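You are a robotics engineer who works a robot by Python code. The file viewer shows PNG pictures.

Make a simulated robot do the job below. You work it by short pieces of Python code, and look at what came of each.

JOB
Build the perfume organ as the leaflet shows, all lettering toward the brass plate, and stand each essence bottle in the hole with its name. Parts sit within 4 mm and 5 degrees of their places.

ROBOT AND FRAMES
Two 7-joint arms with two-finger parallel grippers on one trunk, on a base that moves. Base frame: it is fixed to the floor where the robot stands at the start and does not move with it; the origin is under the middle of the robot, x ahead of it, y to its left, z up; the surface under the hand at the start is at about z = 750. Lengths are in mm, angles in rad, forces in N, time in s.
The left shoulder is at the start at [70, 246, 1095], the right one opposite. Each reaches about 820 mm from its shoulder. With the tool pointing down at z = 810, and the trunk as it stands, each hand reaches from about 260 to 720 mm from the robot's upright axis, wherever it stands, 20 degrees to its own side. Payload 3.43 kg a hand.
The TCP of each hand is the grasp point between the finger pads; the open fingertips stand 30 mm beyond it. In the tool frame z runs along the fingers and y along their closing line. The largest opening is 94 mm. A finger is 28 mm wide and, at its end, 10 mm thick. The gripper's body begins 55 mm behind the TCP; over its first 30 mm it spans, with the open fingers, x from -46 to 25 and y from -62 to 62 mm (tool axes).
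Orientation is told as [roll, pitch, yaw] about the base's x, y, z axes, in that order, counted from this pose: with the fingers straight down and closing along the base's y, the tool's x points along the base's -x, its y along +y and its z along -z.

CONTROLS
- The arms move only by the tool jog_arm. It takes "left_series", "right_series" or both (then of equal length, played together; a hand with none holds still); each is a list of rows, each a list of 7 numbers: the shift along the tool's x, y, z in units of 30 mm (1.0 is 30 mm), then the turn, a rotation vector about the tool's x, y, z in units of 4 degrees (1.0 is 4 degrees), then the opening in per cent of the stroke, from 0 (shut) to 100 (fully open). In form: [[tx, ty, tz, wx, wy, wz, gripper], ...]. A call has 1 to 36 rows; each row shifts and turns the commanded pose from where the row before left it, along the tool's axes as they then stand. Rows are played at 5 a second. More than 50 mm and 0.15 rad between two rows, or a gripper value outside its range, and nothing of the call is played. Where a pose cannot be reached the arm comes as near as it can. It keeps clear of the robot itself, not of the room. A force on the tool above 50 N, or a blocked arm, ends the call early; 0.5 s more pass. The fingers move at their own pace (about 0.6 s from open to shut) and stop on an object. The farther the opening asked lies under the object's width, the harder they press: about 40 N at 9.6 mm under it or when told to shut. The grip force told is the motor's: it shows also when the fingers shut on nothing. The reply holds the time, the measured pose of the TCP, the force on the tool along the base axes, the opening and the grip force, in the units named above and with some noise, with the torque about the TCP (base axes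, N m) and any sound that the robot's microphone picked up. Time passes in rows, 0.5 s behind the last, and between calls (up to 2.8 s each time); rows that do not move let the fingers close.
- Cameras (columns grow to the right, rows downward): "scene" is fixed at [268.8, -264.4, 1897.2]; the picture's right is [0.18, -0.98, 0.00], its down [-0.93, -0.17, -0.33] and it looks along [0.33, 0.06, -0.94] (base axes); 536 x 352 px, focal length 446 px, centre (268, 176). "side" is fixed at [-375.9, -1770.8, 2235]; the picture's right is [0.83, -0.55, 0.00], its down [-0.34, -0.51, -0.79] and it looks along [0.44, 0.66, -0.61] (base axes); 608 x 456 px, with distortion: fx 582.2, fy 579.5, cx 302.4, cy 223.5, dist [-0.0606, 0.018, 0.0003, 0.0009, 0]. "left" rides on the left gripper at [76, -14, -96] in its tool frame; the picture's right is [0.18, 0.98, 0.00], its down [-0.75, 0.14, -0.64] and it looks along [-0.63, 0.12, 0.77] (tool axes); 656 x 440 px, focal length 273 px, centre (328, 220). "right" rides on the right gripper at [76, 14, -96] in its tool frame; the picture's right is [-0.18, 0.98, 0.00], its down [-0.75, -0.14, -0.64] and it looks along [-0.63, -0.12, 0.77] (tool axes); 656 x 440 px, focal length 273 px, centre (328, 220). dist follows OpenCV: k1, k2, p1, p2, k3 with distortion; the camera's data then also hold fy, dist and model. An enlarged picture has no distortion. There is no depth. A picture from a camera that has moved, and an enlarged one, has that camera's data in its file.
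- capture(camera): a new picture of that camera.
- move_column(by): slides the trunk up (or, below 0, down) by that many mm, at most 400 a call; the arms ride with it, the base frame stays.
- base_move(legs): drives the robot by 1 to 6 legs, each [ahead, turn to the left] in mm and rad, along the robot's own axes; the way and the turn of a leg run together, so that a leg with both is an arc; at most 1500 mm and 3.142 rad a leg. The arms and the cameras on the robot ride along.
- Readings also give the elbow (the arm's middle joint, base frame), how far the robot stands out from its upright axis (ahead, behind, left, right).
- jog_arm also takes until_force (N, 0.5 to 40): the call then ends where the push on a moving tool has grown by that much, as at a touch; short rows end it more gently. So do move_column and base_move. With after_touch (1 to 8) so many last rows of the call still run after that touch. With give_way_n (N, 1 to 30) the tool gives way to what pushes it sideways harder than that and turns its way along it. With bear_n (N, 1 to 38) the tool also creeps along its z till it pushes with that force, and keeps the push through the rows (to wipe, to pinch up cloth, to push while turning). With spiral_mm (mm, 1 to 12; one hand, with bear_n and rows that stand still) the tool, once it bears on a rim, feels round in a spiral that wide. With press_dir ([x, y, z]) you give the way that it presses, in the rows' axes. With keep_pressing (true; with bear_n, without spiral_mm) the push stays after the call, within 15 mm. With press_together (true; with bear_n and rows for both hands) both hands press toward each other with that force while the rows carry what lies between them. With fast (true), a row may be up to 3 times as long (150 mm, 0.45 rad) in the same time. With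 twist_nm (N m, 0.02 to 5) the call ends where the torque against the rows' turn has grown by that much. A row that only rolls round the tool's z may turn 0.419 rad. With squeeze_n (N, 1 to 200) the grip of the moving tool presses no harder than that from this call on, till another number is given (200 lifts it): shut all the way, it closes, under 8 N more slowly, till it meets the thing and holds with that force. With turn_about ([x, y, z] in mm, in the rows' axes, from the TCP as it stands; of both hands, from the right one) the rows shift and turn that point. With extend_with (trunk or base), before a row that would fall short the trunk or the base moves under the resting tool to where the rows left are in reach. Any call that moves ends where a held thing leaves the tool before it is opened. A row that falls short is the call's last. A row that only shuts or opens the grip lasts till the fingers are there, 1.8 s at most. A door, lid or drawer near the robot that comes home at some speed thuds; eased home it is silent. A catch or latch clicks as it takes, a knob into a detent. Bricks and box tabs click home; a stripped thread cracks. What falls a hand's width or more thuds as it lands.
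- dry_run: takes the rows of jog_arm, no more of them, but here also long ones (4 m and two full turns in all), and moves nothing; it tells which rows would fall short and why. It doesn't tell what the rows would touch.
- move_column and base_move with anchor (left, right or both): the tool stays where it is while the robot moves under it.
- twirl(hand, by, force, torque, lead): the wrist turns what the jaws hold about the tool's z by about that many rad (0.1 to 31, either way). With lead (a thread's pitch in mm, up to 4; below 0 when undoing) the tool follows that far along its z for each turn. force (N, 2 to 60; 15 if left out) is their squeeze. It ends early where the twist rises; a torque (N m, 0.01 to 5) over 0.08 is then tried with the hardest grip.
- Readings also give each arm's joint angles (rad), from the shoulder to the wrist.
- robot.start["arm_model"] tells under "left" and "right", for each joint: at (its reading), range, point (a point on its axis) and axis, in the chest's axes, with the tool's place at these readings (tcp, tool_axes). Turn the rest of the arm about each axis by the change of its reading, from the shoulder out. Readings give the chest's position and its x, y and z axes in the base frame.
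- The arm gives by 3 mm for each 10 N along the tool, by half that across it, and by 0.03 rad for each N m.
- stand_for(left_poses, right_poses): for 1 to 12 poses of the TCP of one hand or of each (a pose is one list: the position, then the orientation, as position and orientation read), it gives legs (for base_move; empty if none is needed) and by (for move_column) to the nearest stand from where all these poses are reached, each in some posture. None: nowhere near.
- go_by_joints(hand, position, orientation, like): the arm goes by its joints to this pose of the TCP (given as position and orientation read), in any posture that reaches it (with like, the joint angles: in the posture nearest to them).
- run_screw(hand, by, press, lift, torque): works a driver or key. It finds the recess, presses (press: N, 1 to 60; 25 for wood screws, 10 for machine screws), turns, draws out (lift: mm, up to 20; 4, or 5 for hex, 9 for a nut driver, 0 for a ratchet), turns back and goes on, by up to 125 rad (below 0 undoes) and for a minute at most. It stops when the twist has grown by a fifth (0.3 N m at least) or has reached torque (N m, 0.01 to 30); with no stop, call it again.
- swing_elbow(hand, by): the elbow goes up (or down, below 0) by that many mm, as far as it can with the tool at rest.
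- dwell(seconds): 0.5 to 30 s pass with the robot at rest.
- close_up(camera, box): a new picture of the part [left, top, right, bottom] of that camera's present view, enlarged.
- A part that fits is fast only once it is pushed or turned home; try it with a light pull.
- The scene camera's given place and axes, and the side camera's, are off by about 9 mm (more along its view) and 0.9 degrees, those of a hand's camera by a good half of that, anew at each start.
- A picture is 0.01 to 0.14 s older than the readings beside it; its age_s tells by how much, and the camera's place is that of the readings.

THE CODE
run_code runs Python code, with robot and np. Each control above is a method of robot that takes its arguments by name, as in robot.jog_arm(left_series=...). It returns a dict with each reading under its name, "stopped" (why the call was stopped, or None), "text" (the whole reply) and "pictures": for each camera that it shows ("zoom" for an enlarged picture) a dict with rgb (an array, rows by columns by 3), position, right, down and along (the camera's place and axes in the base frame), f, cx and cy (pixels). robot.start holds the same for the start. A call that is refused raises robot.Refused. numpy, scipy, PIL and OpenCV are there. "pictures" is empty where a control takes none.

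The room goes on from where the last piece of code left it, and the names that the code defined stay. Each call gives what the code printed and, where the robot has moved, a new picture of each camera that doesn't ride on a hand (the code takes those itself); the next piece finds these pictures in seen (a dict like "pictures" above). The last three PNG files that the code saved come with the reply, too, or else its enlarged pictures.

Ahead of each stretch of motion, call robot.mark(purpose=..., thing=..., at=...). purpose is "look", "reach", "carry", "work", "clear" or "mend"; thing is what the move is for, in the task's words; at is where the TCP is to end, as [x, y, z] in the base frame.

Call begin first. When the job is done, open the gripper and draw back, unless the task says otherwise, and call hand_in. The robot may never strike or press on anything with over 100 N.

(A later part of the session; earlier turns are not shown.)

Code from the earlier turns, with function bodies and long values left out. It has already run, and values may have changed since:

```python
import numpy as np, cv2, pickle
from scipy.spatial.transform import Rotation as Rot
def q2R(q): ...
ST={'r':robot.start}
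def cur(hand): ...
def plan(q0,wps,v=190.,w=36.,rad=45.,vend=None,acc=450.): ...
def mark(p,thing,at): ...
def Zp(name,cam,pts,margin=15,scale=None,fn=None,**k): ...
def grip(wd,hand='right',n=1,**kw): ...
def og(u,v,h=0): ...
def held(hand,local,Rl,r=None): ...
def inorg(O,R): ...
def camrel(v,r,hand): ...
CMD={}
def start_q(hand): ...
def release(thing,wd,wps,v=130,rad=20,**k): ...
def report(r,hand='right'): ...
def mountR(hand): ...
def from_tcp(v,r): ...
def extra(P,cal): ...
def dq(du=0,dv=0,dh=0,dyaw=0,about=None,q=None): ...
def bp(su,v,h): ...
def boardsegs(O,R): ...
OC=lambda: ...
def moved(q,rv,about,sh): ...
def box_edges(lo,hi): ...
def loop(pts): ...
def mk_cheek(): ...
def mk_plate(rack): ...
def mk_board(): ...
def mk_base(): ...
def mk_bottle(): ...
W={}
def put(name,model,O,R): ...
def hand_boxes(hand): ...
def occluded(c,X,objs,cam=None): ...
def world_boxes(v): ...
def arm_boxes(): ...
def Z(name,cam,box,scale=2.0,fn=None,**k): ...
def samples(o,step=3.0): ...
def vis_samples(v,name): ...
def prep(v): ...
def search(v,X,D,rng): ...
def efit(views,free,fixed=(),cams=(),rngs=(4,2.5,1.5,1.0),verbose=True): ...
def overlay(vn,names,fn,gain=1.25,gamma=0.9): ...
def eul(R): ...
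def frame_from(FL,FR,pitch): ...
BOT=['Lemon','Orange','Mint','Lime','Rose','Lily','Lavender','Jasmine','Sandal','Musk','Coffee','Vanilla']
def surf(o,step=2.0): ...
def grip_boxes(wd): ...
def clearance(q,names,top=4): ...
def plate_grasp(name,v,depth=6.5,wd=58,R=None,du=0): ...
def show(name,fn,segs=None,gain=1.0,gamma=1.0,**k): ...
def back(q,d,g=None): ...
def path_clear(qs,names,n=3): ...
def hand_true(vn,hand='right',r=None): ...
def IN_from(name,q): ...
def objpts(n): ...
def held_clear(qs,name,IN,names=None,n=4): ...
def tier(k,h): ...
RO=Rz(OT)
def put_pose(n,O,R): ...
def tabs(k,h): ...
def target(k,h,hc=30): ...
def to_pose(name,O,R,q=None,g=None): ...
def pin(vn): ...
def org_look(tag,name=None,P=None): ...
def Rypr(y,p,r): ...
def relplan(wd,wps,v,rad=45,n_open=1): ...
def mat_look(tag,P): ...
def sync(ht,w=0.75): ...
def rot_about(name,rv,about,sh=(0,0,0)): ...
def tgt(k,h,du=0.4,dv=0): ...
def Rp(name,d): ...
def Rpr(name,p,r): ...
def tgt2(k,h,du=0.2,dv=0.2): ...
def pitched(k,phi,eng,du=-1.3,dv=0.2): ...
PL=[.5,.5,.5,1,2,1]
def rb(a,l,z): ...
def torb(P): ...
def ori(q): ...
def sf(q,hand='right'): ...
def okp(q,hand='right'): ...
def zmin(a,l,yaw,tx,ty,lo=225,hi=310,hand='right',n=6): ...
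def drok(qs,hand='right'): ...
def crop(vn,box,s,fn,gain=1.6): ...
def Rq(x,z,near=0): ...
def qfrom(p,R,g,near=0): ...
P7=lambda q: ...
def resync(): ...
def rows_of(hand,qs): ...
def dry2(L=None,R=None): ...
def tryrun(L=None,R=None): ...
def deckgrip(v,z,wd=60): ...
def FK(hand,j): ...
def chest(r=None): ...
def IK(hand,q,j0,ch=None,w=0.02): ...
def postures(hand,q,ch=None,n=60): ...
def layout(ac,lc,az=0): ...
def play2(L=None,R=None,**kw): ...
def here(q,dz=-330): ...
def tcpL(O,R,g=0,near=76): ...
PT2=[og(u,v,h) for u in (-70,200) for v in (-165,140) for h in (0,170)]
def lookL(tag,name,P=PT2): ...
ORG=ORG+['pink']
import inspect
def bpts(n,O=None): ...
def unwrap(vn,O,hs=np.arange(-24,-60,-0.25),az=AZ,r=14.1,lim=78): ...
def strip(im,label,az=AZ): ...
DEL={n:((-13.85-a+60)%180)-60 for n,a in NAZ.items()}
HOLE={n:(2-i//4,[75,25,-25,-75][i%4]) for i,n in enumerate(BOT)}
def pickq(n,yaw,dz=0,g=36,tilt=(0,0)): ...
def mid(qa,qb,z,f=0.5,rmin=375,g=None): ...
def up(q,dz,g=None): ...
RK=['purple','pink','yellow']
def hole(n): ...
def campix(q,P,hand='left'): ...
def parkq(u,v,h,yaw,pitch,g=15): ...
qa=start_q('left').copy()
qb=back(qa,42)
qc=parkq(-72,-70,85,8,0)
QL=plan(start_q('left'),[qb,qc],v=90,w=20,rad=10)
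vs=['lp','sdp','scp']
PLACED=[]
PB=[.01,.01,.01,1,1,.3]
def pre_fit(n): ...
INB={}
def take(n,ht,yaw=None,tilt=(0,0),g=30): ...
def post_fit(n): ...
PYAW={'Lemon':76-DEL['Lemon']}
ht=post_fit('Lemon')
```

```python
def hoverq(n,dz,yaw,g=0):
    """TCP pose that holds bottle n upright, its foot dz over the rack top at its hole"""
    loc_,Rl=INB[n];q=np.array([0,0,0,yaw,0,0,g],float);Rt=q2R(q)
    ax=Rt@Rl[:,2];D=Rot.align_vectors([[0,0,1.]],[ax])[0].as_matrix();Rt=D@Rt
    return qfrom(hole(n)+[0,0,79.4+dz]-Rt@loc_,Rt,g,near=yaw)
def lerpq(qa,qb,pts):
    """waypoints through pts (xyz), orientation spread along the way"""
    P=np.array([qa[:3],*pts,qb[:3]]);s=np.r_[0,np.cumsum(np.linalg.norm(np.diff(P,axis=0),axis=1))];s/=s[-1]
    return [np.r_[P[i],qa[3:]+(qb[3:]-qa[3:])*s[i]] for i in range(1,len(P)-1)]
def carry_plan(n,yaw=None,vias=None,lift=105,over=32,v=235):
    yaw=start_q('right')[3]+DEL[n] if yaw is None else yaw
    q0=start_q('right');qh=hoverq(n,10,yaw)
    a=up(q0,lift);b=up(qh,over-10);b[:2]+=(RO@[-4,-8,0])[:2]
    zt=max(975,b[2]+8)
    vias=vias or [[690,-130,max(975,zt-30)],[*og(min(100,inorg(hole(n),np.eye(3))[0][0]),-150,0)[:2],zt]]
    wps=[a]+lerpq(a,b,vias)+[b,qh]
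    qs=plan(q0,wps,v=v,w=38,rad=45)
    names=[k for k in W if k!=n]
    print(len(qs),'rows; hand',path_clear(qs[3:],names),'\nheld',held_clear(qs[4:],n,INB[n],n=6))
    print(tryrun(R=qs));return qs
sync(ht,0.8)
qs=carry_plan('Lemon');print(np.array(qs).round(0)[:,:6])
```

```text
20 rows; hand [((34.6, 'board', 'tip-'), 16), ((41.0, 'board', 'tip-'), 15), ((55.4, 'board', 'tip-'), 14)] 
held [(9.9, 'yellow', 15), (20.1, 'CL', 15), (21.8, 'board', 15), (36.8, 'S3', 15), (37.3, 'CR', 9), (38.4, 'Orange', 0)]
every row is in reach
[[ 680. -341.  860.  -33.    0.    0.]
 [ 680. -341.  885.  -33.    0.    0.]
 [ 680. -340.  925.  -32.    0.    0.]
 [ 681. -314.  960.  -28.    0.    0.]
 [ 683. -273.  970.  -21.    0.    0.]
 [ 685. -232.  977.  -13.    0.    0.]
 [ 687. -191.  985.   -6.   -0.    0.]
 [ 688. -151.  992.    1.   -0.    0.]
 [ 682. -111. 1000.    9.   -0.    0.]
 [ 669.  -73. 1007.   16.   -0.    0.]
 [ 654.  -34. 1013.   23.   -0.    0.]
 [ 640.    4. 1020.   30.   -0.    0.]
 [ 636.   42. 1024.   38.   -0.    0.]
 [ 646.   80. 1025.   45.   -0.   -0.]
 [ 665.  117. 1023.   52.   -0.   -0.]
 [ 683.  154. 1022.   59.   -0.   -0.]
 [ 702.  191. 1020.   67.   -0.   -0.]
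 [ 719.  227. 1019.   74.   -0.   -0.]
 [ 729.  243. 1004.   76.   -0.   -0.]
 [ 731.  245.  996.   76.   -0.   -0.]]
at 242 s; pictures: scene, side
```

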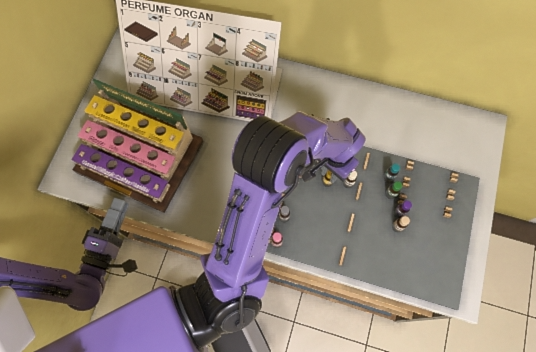

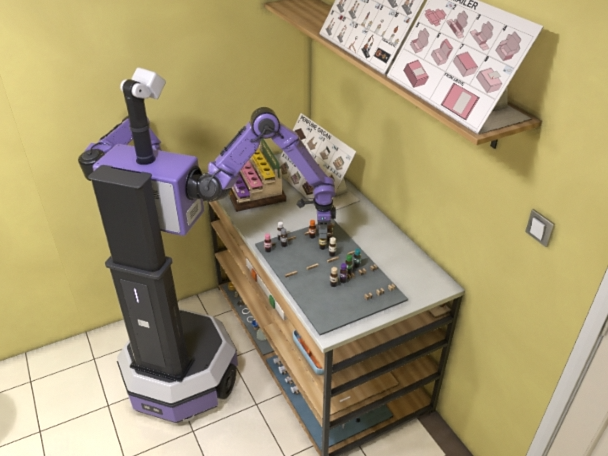

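```python
qs=carry_plan('Lemon',vias=[[660,30,1022]])
def carry(n,qs):
    mark('carry',n+' bottle',qs[-1][:3]);r=play2(R=qs);print('stopped',r['stopped']);return r
def hov_fit(n,free=None):
    put_pose(n,*held('right',*INB[n]))
    P=np.vstack([bpts(n),hole(n)+[0,0,-30]])
    Z('r1','right',[0,0,656,440],2.0)
    Z('r2','right',[270,60,390,200],2.0)
    Z('l1','left',[190,0,500,260],2.0)
    Zp('sd1','side',np.vstack([P,PT2]),8)
    vs=['r1','r2','l1','sd1']
    k=RK[HOLE[n][0]]
    efit(vs,{},fixed=ORG+PLACED,cams=['r1','l1'],rngs=(5,3,1.5)) if False else None
    efit(vs,{k:[.1,.1,.1,.3,.5,.2]},fixed=[o for o in ORG if o!=k]+PLACED,cams=['r1','l1'])
    ht=hand_true('r1','right')
    Rt=q2R(ht);put_pose(n,ht[:3]+Rt@INB[n][0],Rt@INB[n][1])
    print('from hand: foot-hole',foot(n))
    efit(vs,{n:free or [.7,.7,.01,.7,.7,.5]},fixed=ORG+PLACED,cams=[],rngs=(2.5,1.5,1.0))
    print('fitted: foot-hole',foot(n),'tilt',np.degrees(RO.T@W[n]['R'][:,2])[:2].round(2))
    print('ht',ht.round(2),'\nread',cur('right').round(2),'\nCMD',CMD['right'].round(2))
    return ht
def foot(n): return (RO.T@(W[n]['O']-79.4*W[n]['R'][:,2]-hole(n))).round(2)
carry('Lemon',qs)
ht=hov_fit('Lemon')
overlay('r2',ORG+['Lemon'],'a.png');overlay('l1',ORG+['Lemon'],'b.png');overlay('sd1',ORG+['Lemon'],'c.png')
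```

```text
20 rows; hand [((34.6, 'board', 'tip-'), 16), ((40.9, 'board', 'tip-'), 15), ((54.0, 'board', 'tip-'), 14)] 
held [(9.9, 'yellow', 15), (20.1, 'CL', 15), (21.8, 'board', 15), (29.0, 'CR', 9), (36.8, 'S3', 15), (37.3, 'Orange', 0)]
every row is in reach
t=246.6 q=[729.5, 248.3, 993.5, 75.8, -0.79, 0.14, 19.2] F=[0.4, 0.1, 0.4] mean=None T=[0.02, -0.01, -0.01] gf=40.2 j=[2.16, -0.16, -0.03, 0.81, 0.59, -1.62, -0.08] el=[492.9, 18.4, 1228.3] stop=
   err [-1.17  2.9  -2.94 -0.16 -0.37  0.2 ]
stopped None
yellow moved [-0.01 -0.    0.1  -0.29  0.24 -0.12] sd [0.05 0.09 0.04 0.06 0.14 0.08] {'r1': (99, 44), 'r2': (63, 85), 'l1': (70, 97), 'sd1': (324, 87)}
 cam right [ 0.21 -0.09  0.04] [ 0.  -0.6 -1.2]
 cam left [-0.04 -0.05 -0.17] [ 1.4  1.8 -0.7]
from hand: foot-hole [-1.31  1.82  6.33]
Lemon moved [ 0.12  0.32 -0.    0.17  0.   -0.01] sd [0.38 0.3  0.01 0.23 0.29 0.28] {'r1': (35, 85), 'r2': (28, 96), 'l1': (33, 69), 'sd1': (37, 24)}
fitted: foot-hole [-1.3   1.51  6.32] tilt [-0.02  0.51]
ht [729.64 248.09 992.64  75.85  -0.58   0.05  19.2 ] 
read [729.5  248.3  993.5   75.8   -0.79   0.14  19.2 ] 
CMD [730.67 245.4  996.44  75.97  -0.42  -0.05   0.  ]
at 247 s; pictures: scene, side, a.png, b.png, c.png
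```

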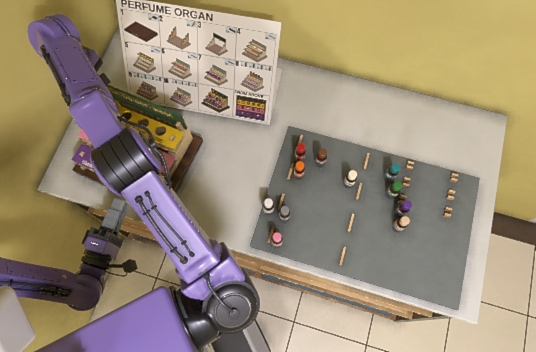

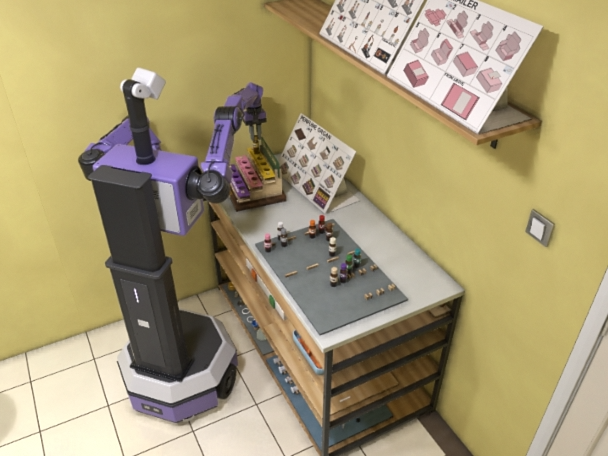

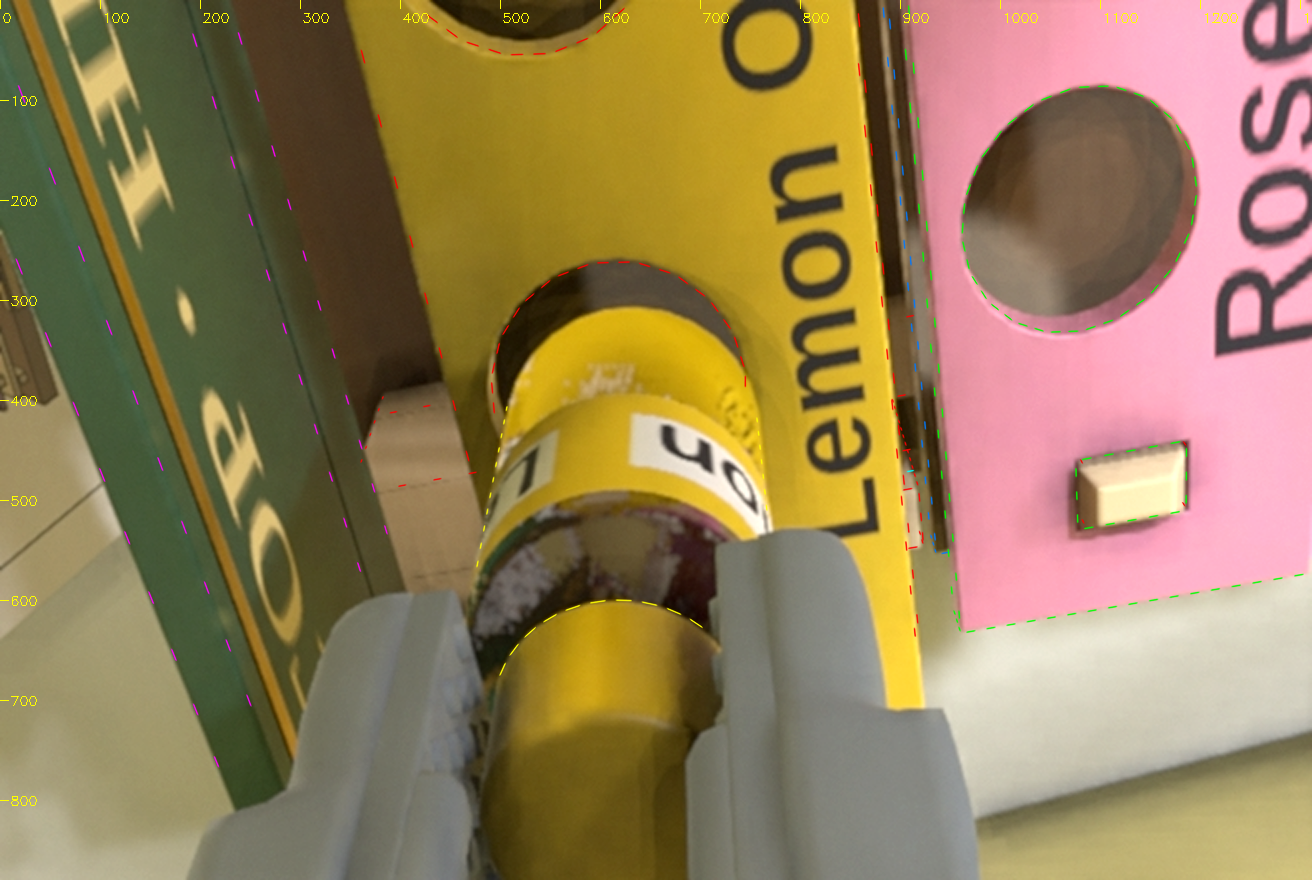

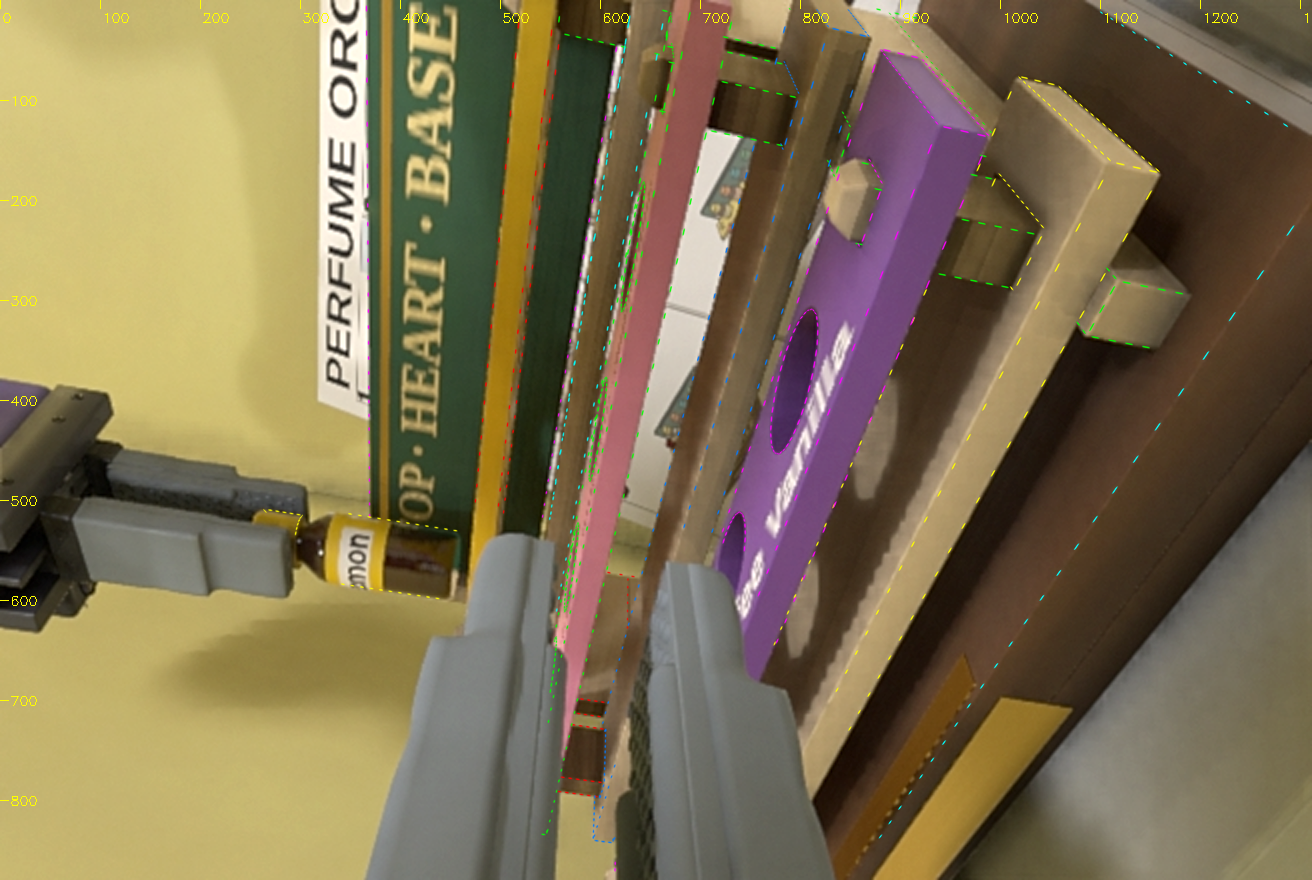

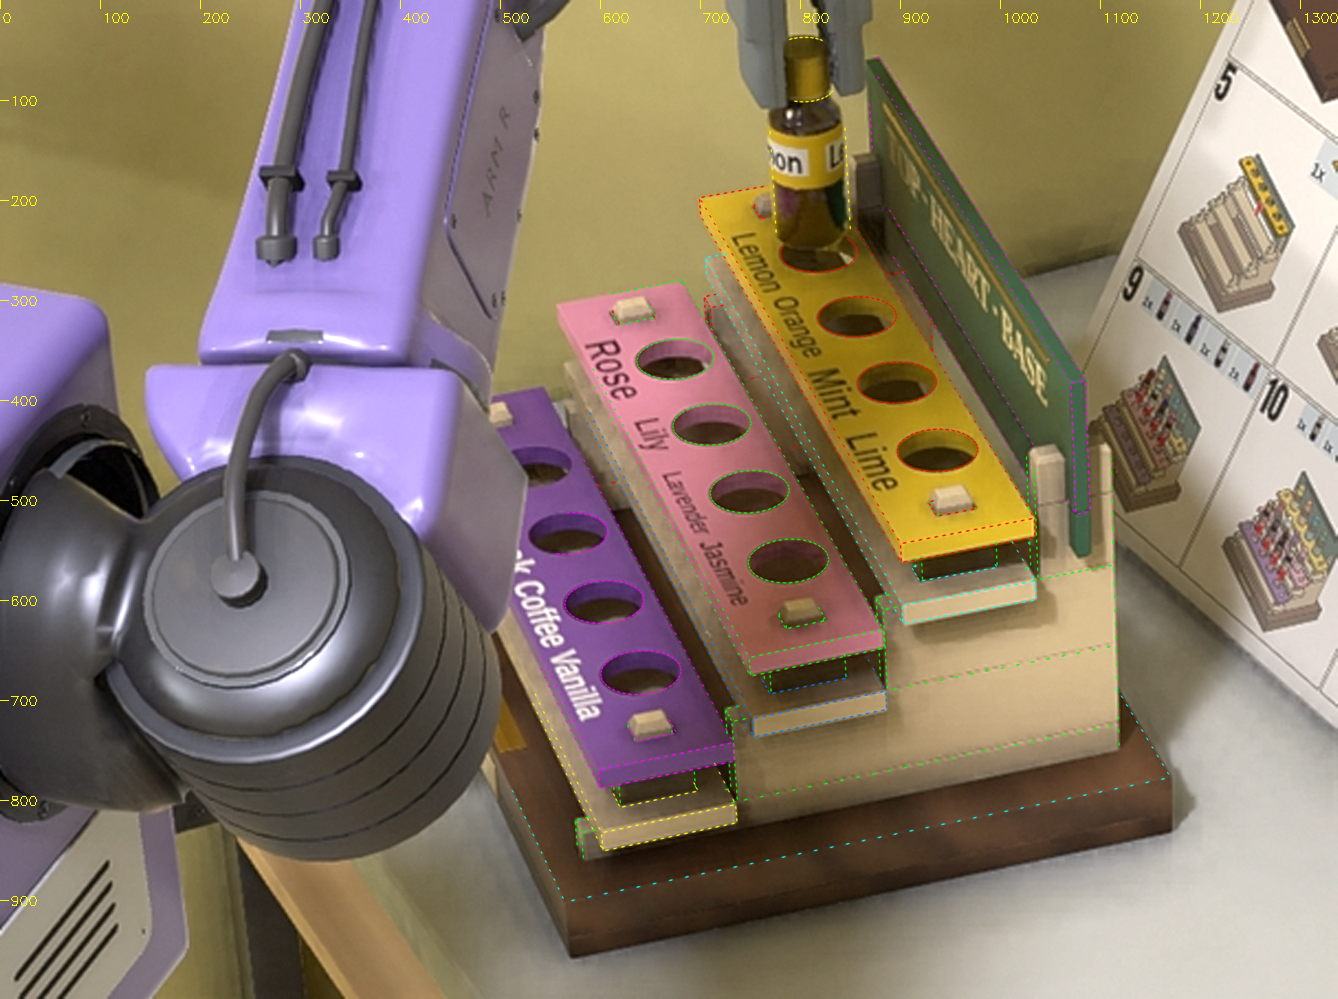

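```python
def insert(n,ht,w=0.9,f=3.5,extra=1.0):
    INB[n]=IN_from(n,ht);sync(ht,w)
    yaw=start_q('right')[3]
    h0=foot(n)[2]
    q1=hoverq(n,min(3.5,h0-1.5),yaw);q2=hoverq(n,-26.3-extra,yaw)
    qs=plan(start_q('right'),[q1,q2],v=25,w=10,rad=1.5)
    mark('carry',n+' bottle',q2[:3])
    r=play2(R=qs,until_force=f);print('stopped',r['stopped'])
    return r
r=insert('Lemon',ht)
ht=hov_fit('Lemon')
overlay('r2',ORG+['Lemon'],'a.png');overlay('l1',ORG+['Lemon'],'b.png');overlay('sd1',ORG+['Lemon'],'c.png')
```

```text
t=248.6 q=[729.6, 244.7, 959.0, 75.69, -0.2, -0.3, 19.2] F=[1.1, 0.7, -0.6] mean=None T=[0.0, -0.06, 0.0] gf=39.9 j=[2.15, -0.17, -0.04, 0.89, 0.55, -1.49, -0.14] el=[489.3, 19.4, 1227.2] stop=
   err [-0.77 -0.8  -0.02 -0.17 -0.12 -0.24]
stopped None
yellow moved [-0.05 -0.01 -0.01  0.02 -0.02 -0.11] sd [0.05 0.09 0.05 0.07 0.15 0.08] {'r1': (78, 51), 'r2': (48, 81), 'l1': (69, 97), 'sd1': (309, 88)}
 cam left [ 0.03 -0.14 -0.19] [ 1.4  2.  -0.9]
 cam right [ 0.28 -0.13  0.1 ] [ 0.7 -0.3 -0.3]
from hand: foot-hole [  0.68  -0.18 -27.01]
Lemon moved [-0.11  0.02 -0.   -0.   -0.05  0.04] sd [0.57 0.48 0.01 0.27 0.31 0.33] {'r1': (20, 100), 'r2': (13, 100), 'l1': (15, 40), 'sd1': (24, 29)}
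fitted: foot-hole [  0.86  -0.11 -26.97] tilt [-0.43 -0.28]
ht [730.4  244.87 959.14  75.78   0.08  -0.44  19.2 ] 
read [729.6  244.7  959.    75.69  -0.2   -0.3   19.2 ] 
CMD [730.37 245.5  959.02  75.86  -0.08  -0.06   0.  ]
at 249 s; pictures: scene, side, a.png, b.png, c.png
```

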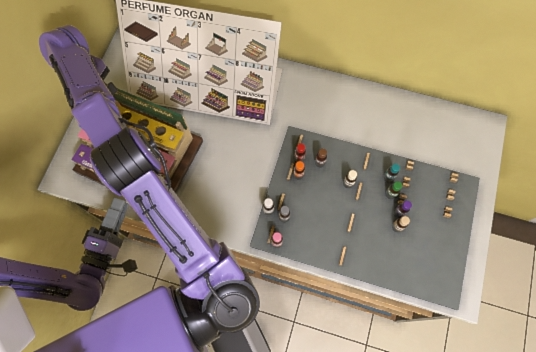

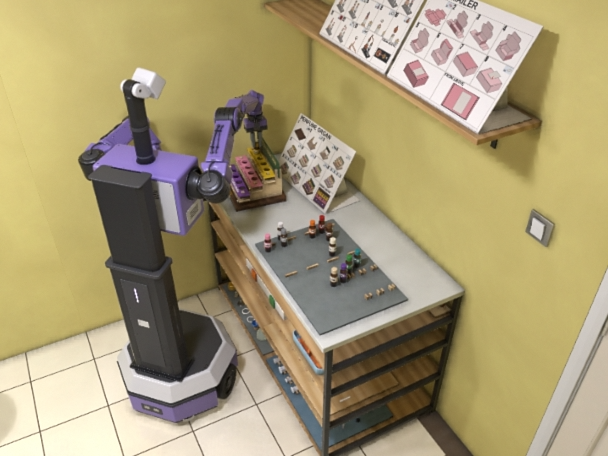

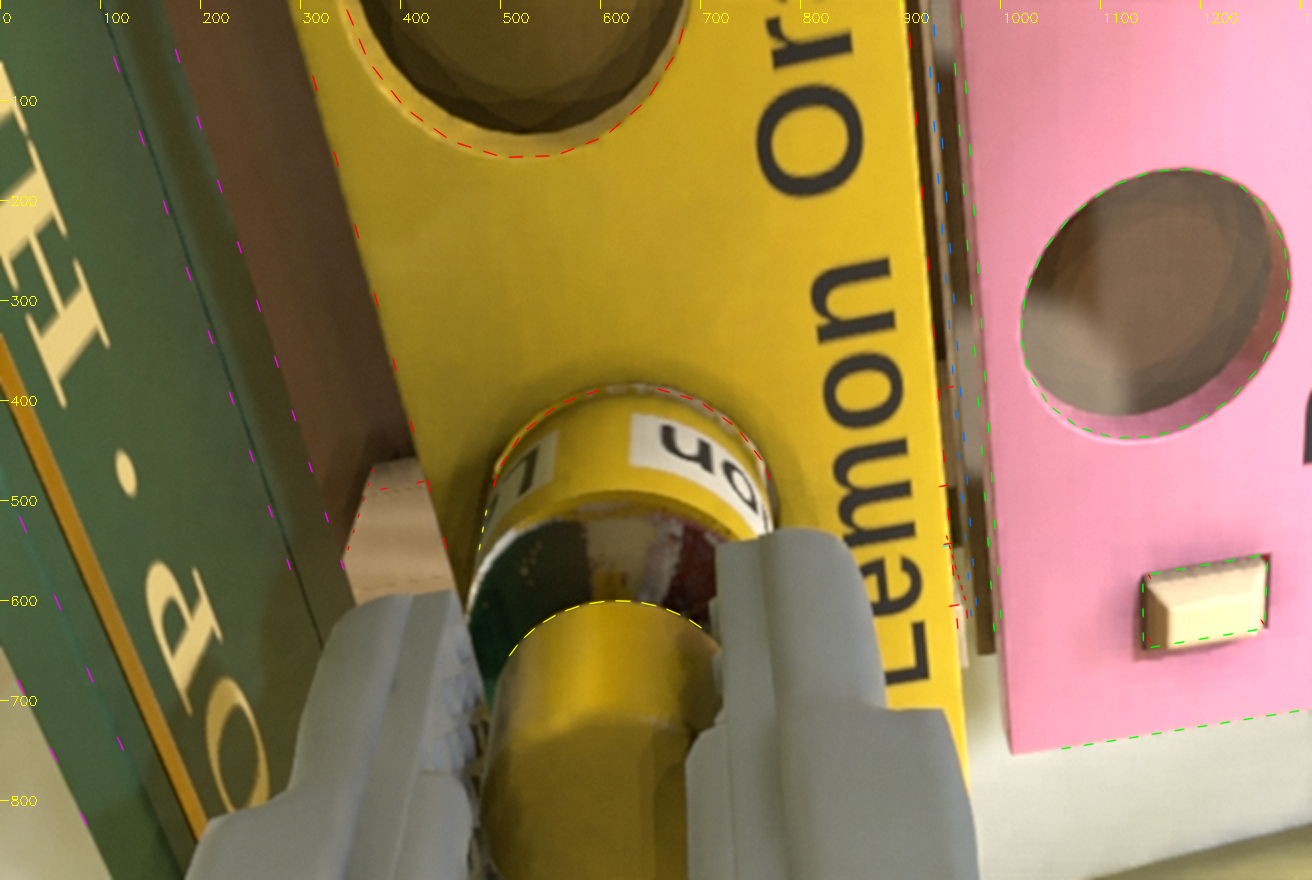

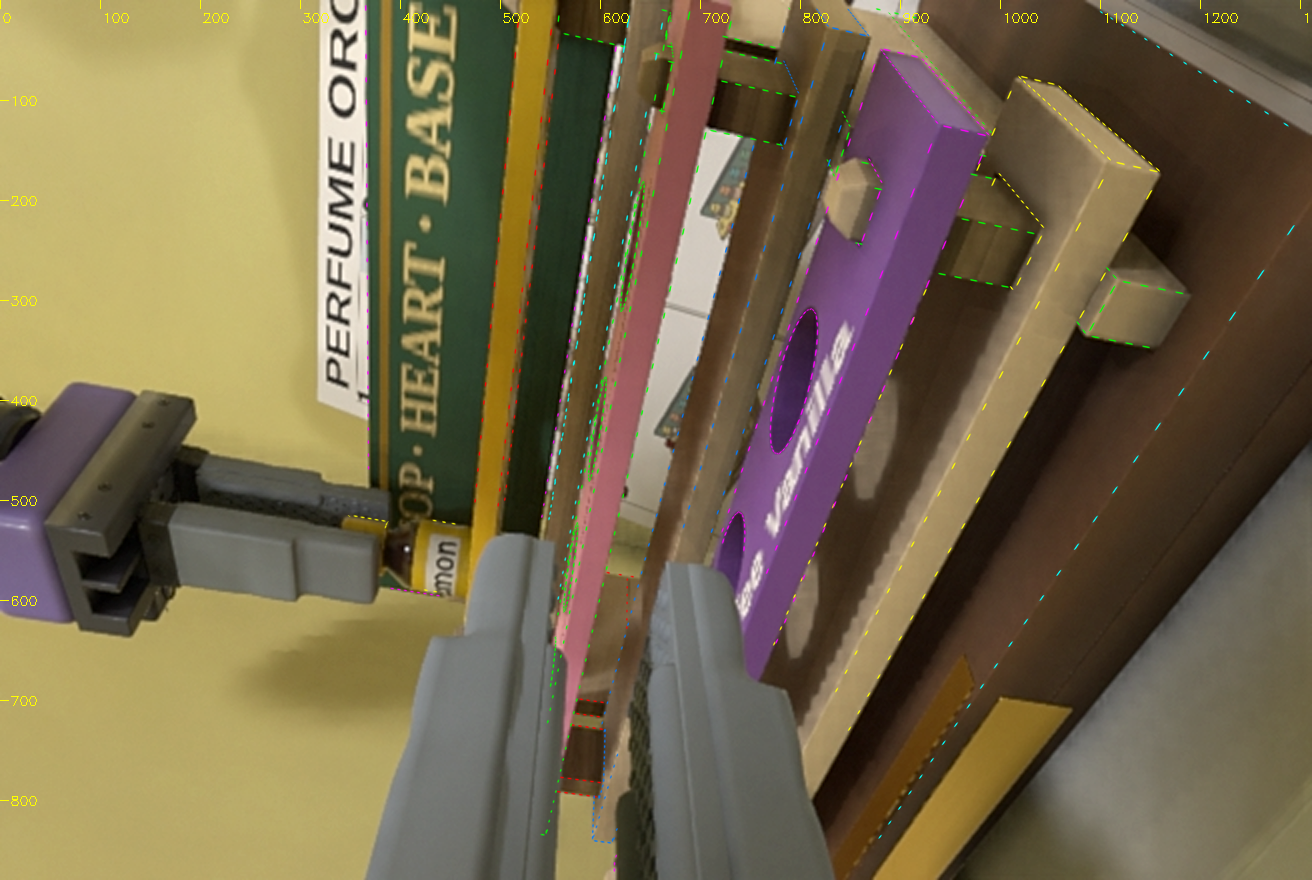

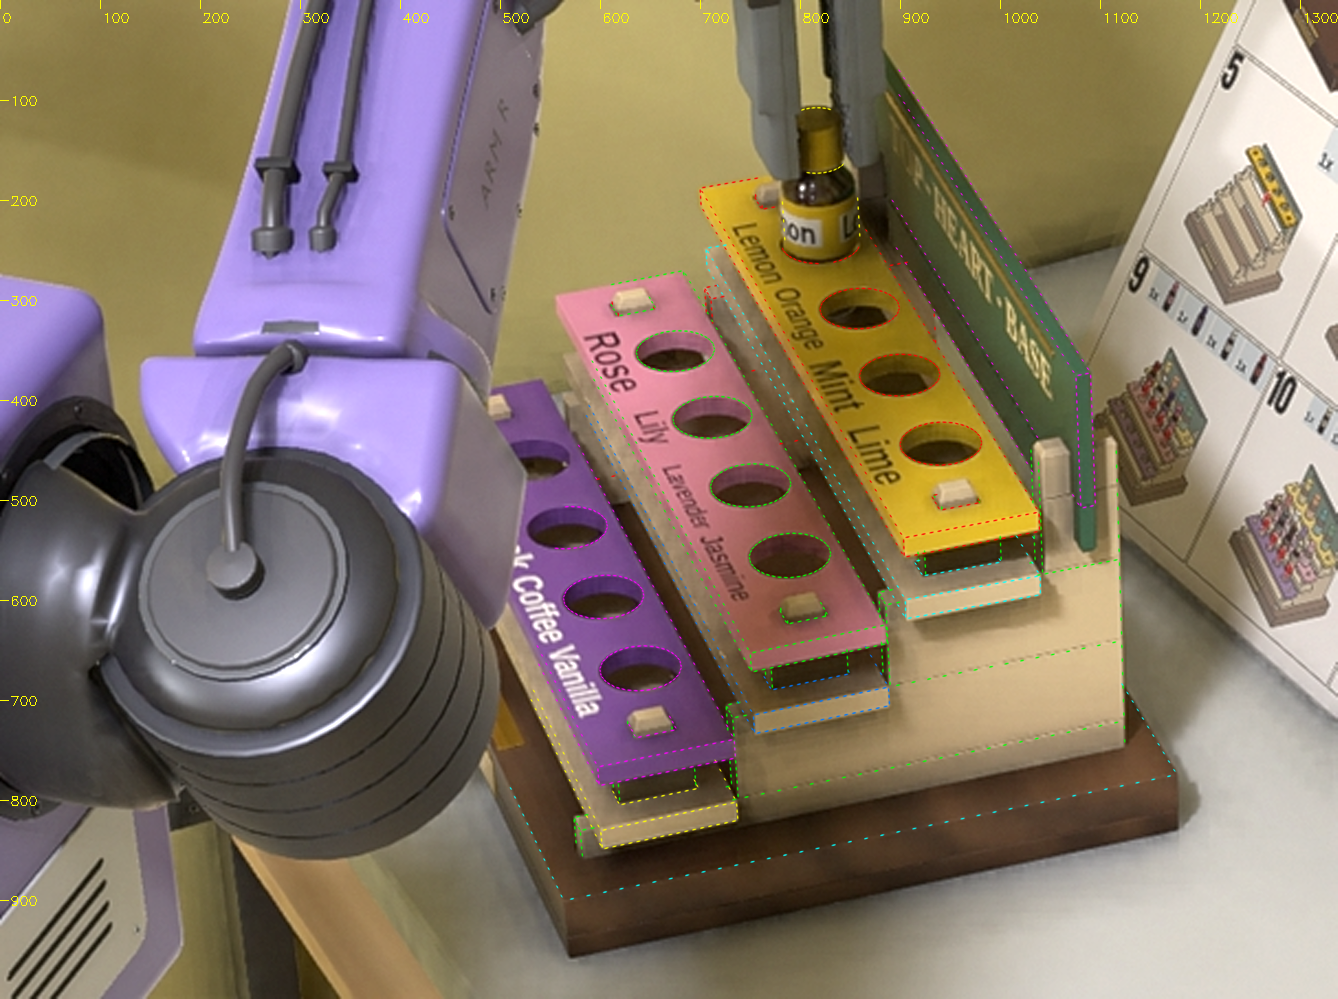

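```python
def leave_plan(n,nxt,yaw,vias=None,tilt=(0,0),rise=42,g=36,over=40,v=235,gopen=30):
    q0=start_q('right').copy();q0[6]=gopen
    qp=pickq(nxt,yaw,28,g,tilt);a=up(q0,rise);b=up(qp,over)
    vias=vias or [[660,30,max(a[2]-5,950)]]
    wps=[a]+lerpq(a,b,vias)+[b,qp]
    qs=plan(q0,wps,v=v,w=38,rad=25)
    print(len(qs),'rows; hand',path_clear(qs,[k for k in W if k!=n],4),'own',path_clear(qs,[n],3))
    print(tryrun(R=qs));return qs
def leave(n,nxt,qs,gopen=30):
    mark('clear',n+' bottle',start_q('right')[:3]);grip(gopen);CMD['right'][6]=gopen
    if n not in PLACED: PLACED.append(n)
    mark('reach',nxt+' bottle',qs[-1][:3]);r=play2(R=qs);print('stopped',r['stopped'])
sync(ht,0.7)
PYAW['Orange']=76-DEL['Orange']
qs=leave_plan('Lemon','Orange',PYAW['Orange']);print(np.array(qs).round(0))
```

```text
17 rows; hand [((10.8, 'board', 'tip-'), 0), ((13.7, 'Orange', 'tip+'), 16), ((21.2, 'Orange', 'tip+'), 15), ((21.7, 'board', 'tip-'), 1)] own [((4.3, 'Lemon', 'tip+'), 0), ((17.1, 'Lemon', 'tip+'), 1), ((31.1, 'Lemon', 'tip+'), 2)]
every row is in reach
[[ 730.  245.  967.   76.    0.   -0.   30.]
 [ 729.  241.  992.   75.    0.   -0.   30.]
 [ 718.  207. 1000.   69.    0.   -0.   30.]
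 [ 705.  168.  999.   61.    0.   -0.   31.]
 [ 693.  129.  998.   54.    0.   -0.   31.]
 [ 680.   91.  998.   47.    0.   -0.   32.]
 [ 667.   52.  997.   39.    0.   -0.   32.]
 [ 662.   13.  992.   32.    0.   -0.   33.]
 [ 665.  -26.  981.   25.    0.   -0.   33.]
 [ 669.  -65.  971.   17.    0.   -0.   34.]
 [ 672. -104.  961.   10.    0.   -0.   34.]
 [ 676. -143.  950.    3.    0.   -0.   35.]
 [ 679. -183.  940.   -5.    0.   -0.   35.]
 [ 683. -222.  929.  -12.    0.   -0.   36.]
 [ 686. -255.  912.  -18.    0.   -0.   36.]
 [ 687. -260.  888.  -19.    0.    0.   36.]
 [ 687. -260.  879.  -19.    0.    0.   36.]]
at 249 s; pictures: scene, side
```

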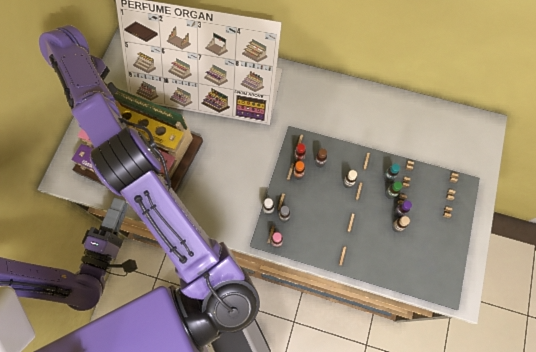

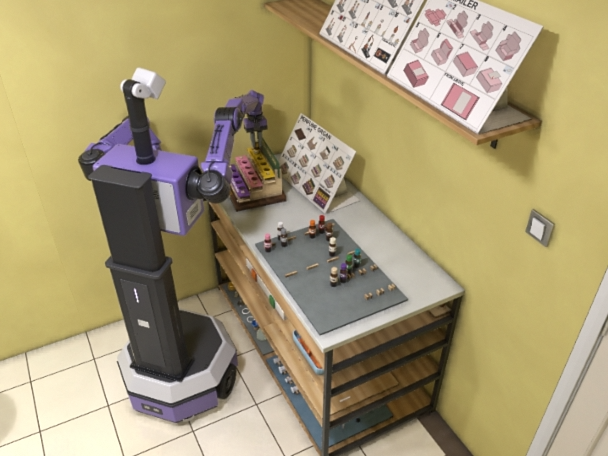

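```python
leave('Lemon','Orange',qs)
def org_check(names=None,pic=True):
    Zp('sdp','side',np.vstack([PT2,og(150,100,175),og(150,-100,175)]),8);Zp('scp','scene',np.vstack([PT2,og(150,100,175),og(150,-100,175)]),8);Z('l1','left',[190,0,500,260],2.0)
    names=names or PLACED[-1:]
    fr={n:[1,1,.01,1,1,1] for n in names}
    efit(['l1','sdp','scp'],fr,fixed=ORG+[p for p in PLACED if p not in names],cams=['l1'],verbose=False)
    for n in names: print('CHECK',n,'foot-hole',foot(n),'tilt',np.degrees(RO.T@W[n]['R'][:,2])[:2].round(2))
org_check()
ht=pre_fit('Orange')
overlay('r1',BOT,'a.png');overlay('sdp',ORG+PLACED,'b.png');overlay('scp',ORG+PLACED,'c.png')
```

```text
t=249.2 q=[729.3, 244.6, 958.8, 75.69, -0.2, -0.3, 30.1] F=[0.0, 0.2, -0.4] mean=[0.25, 0.0, 0.12] T=[0.02, 0.02, -0.01] gf=0.1 j=[2.15, -0.17, -0.04, 0.9, 0.55, -1.48, -0.14] el=[489.3, 19.4, 1227.2] stop=
t=253.2 q=[687.5, -260.8, 882.4, -18.91, -0.11, 0.4, 36.3] F=[0.3, 0.7, -0.2] mean=None T=[0.02, -0.02, -0.01] gf=0.0 j=[2.64, 0.25, -0.88, 2.04, 0.58, -0.74, -0.02] el=[495.7, -156.9, 1327.3] stop=
   err [ 0.98 -1.08  3.07  0.24 -0.11  0.4 ]
stopped None
CHECK Lemon foot-hole [  0.86   0.04 -27.44] tilt [-0.37 -0.31]
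Orange moved [ 0.    0.    0.    0.1   0.11 -0.02] sd [0.01 0.01 0.01 0.18 0.18 0.21] {'r1': (61, 72), 'sd1': (46, 93)}
 cam right [-0.01 -0.06  0.2 ] [ 0.7 -1.5 -0.9]
ht [ 688.44 -262.06  881.53  -18.7    -0.11    0.34   36.3 ] 
read [ 687.5  -260.8   882.4   -18.91   -0.11    0.4    36.3 ] 
CMD [ 686.52 -259.72  879.33  -19.15    0.      0.     36.  ]
cap in tool [ 2.29  1.9  43.73]
at 253 s; pictures: scene, side, a.png, b.png, c.png
```

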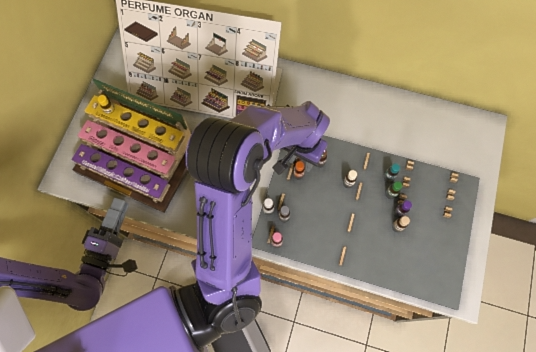

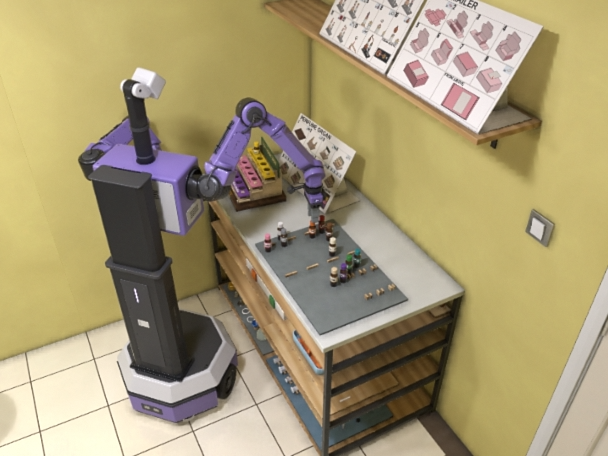

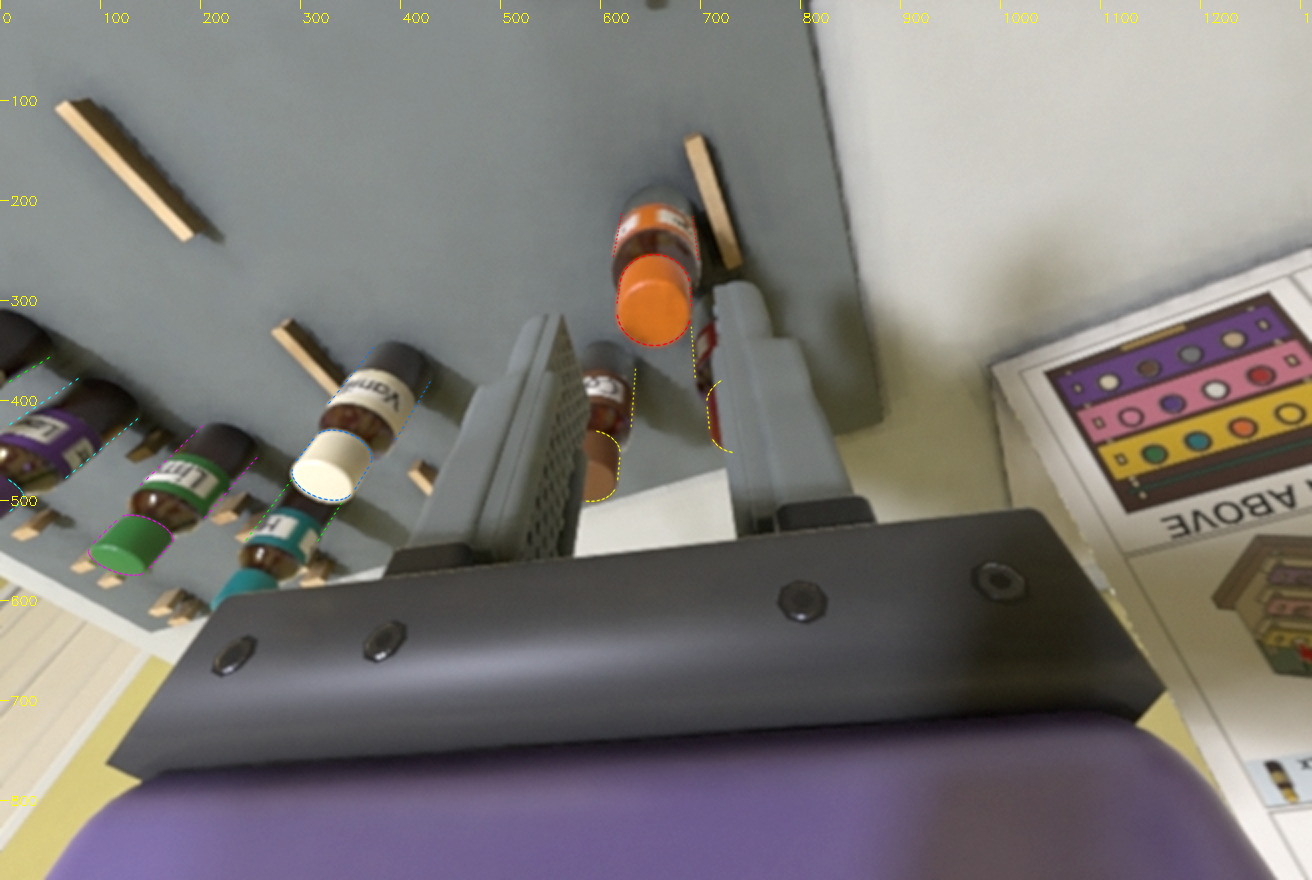

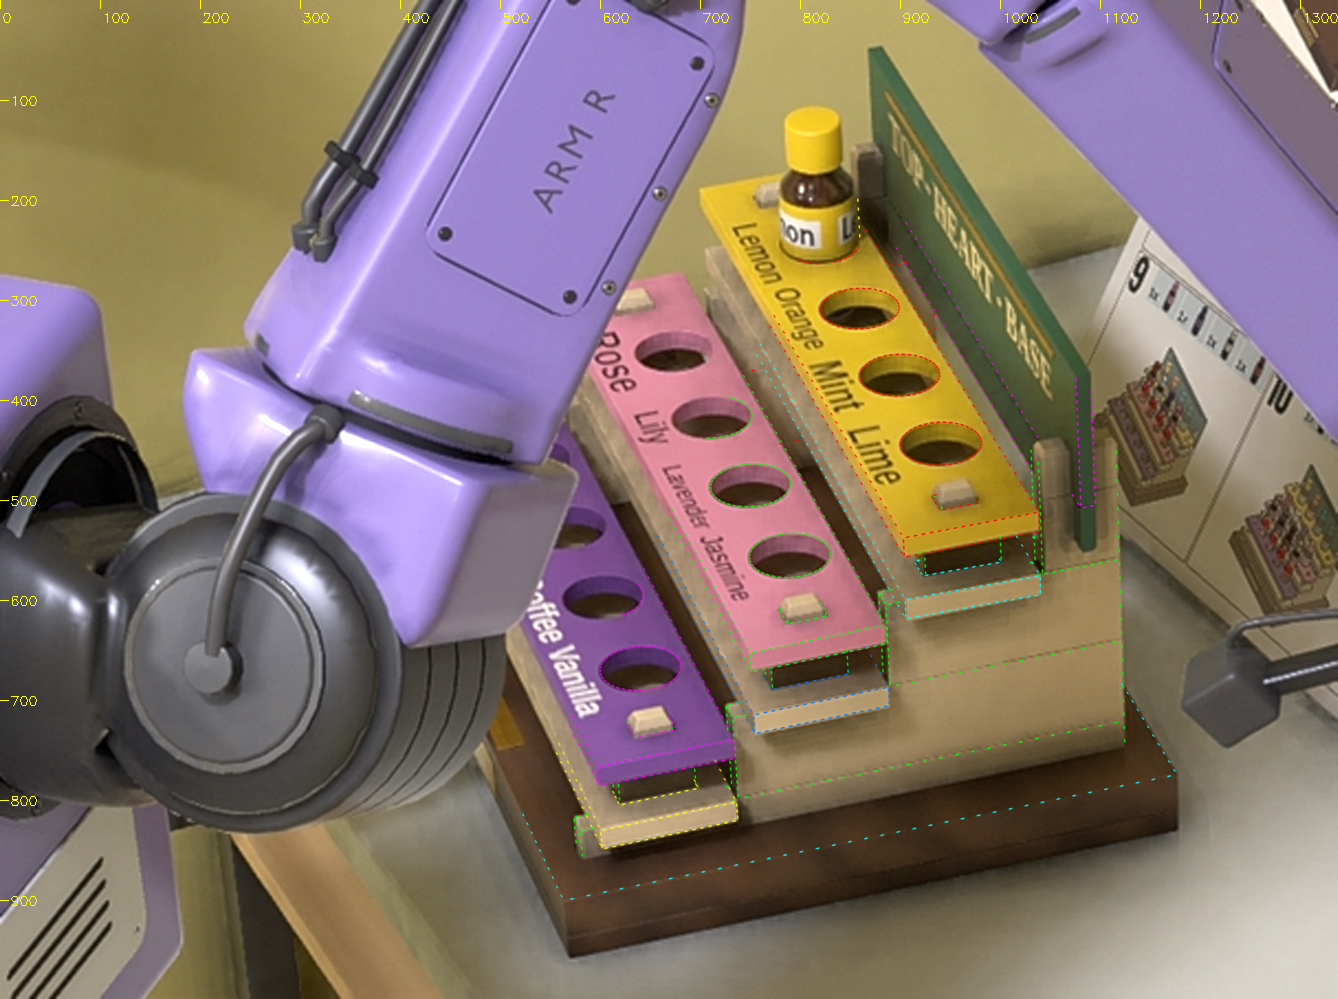

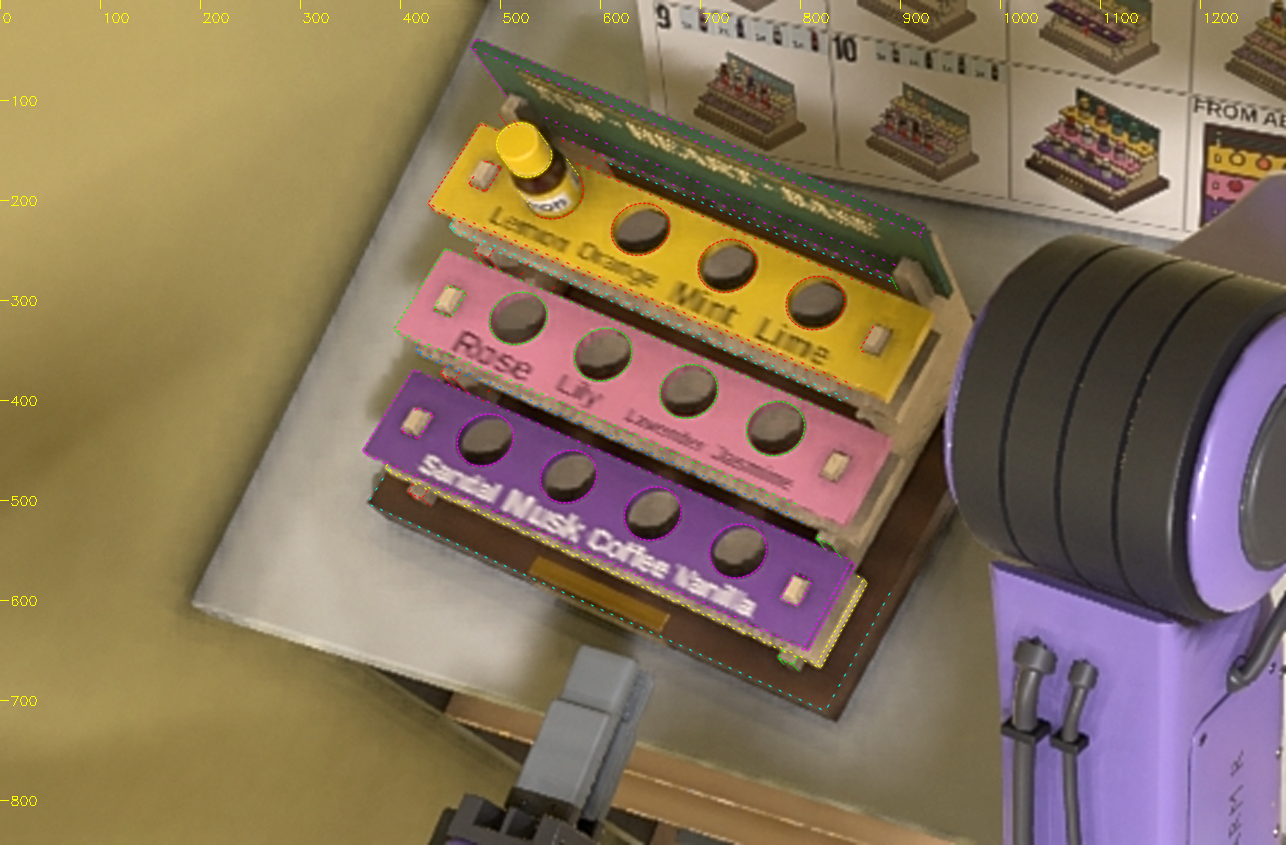

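```python
def okhold(n):
    l,Rl=INB[n];w=ST['r']['right_grip_width']
    return 17.5<w<22 and abs(l[1])<1.5 and np.hypot(*np.degrees(W[n]['R'][:2,2]))<2.5
take('Orange',ht)
ht=post_fit('Orange');assert okhold('Orange')
sync(ht,0.8)
qs=carry_plan('Orange',vias=[[660,30,1022]])
assert held_clear(qs[4:],'Orange',INB['Orange'],n=1)[0][0]>8
carry('Orange',qs)
ht=hov_fit('Orange')
overlay('r2',ORG+PLACED+['Orange'],'a.png');overlay('sd1',ORG+PLACED+['Orange'],'b.png')
```

```text
t=254.6 q=[686.0, -258.2, 853.2, -19.54, -0.26, -0.21, 29.8] F=[-0.8, 0.1, -0.5] mean=None T=[0.03, 0.01, 0.0] gf=0.1 j=[2.59, 0.31, -0.84, 2.04, 0.58, -0.63, -0.05] el=[511.0, -164.5, 1313.2] stop=
   err [-0.63  1.41  1.89 -0.39 -0.26 -0.21]
t=255.1 q=[686.1, -258.2, 853.1, -19.54, -0.22, -0.1, 19.1] F=[-0.2, 0.0, 1.2] mean=[-0.33, -0.04, 0.71] T=[0.01, -0.02, -0.01] gf=40.0 j=[2.59, 0.31, -0.84, 2.04, 0.58, -0.63, -0.05] el=[511.0, -164.5, 1313.2] stop=
Orange moved [-0.41  0.52 -0.    0.24  0.01  0.  ] sd [0.5  0.49 0.01 0.47 0.5  0.2 ] {'r1': (31, 87), 'sd1': (23, 95)}
 cam right [ 0.26 -0.    0.19] [ 0.4 -1.9 -1.1]
ht [ 686.64 -259.44  851.8   -19.35    0.04   -0.11   19.1 ] 
read [ 686.1  -258.2   853.1   -19.54   -0.22   -0.1    19.1 ] 
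CMD [ 686.63 -259.61  851.31  -19.15    0.      0.      0.  ]
cap in tool [-0.25 -0.1  13.99] axis in tool (deg) [ 0.44 -0.63] world tilt [0.52 0.41]
18 rows; hand [((33.1, 'Lemon', 'tip+'), 14), ((40.5, 'Lemon', 'tip+'), 13), ((54.5, 'board', 'tip-'), 12)] 
held [(9.9, 'yellow', 13), (21.8, 'Lemon', 13), (22.0, 'board', 13), (28.6, 'CR', 8), (36.3, 'S3', 13), (51.3, 'pink', 13)]
every row is in reach
t=259.3 q=[718.9, 199.9, 997.2, 75.92, 0.25, 0.29, 19.2] F=[0.2, 1.3, 0.0] mean=None T=[0.01, -0.02, 0.0] gf=40.2 j=[2.37, -0.13, -0.04, 1.16, 0.55, -1.43, -0.24] el=[468.8, -9.2, 1279.2] stop=
   err [ 0.49  3.17  0.9   0.07 -0.33 -0.21]
stopped None
yellow moved [-0.02  0.01  0.01  0.   -0.01  0.01] sd [0.05 0.09 0.05 0.07 0.14 0.08] {'r1': (88, 64), 'r2': (49, 91), 'l1': (68, 95), 'sd1': (289, 85)}
 cam right [ 0.14 -0.16 -0.08] [ 0.3 -0.9 -1.8]
 cam left [-0.05 -0.02 -0.19] [ 1.4  1.9 -0.6]
from hand: foot-hole [1.21 2.52 9.36]
Orange moved [ 0.02 -0.   -0.    0.16  0.21  0.22] sd [0.32 0.32 0.01 0.22 0.29 0.24] {'r1': (33, 72), 'r2': (26, 100), 'l1': (36, 58), 'sd1': (29, 58)}
fitted: foot-hole [0.93 2.59 9.57] tilt [-0.38  0.1 ]
ht [719.58 199.19 995.65  75.84   0.39   0.13  19.2 ] 
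read [718.9  199.9  997.2   75.92   0.25   0.29  19.2 ] 
CMD [718.41 196.73 996.3   75.84   0.58   0.5    0.  ]
at 259 s; pictures: scene, side, a.png, b.png
```

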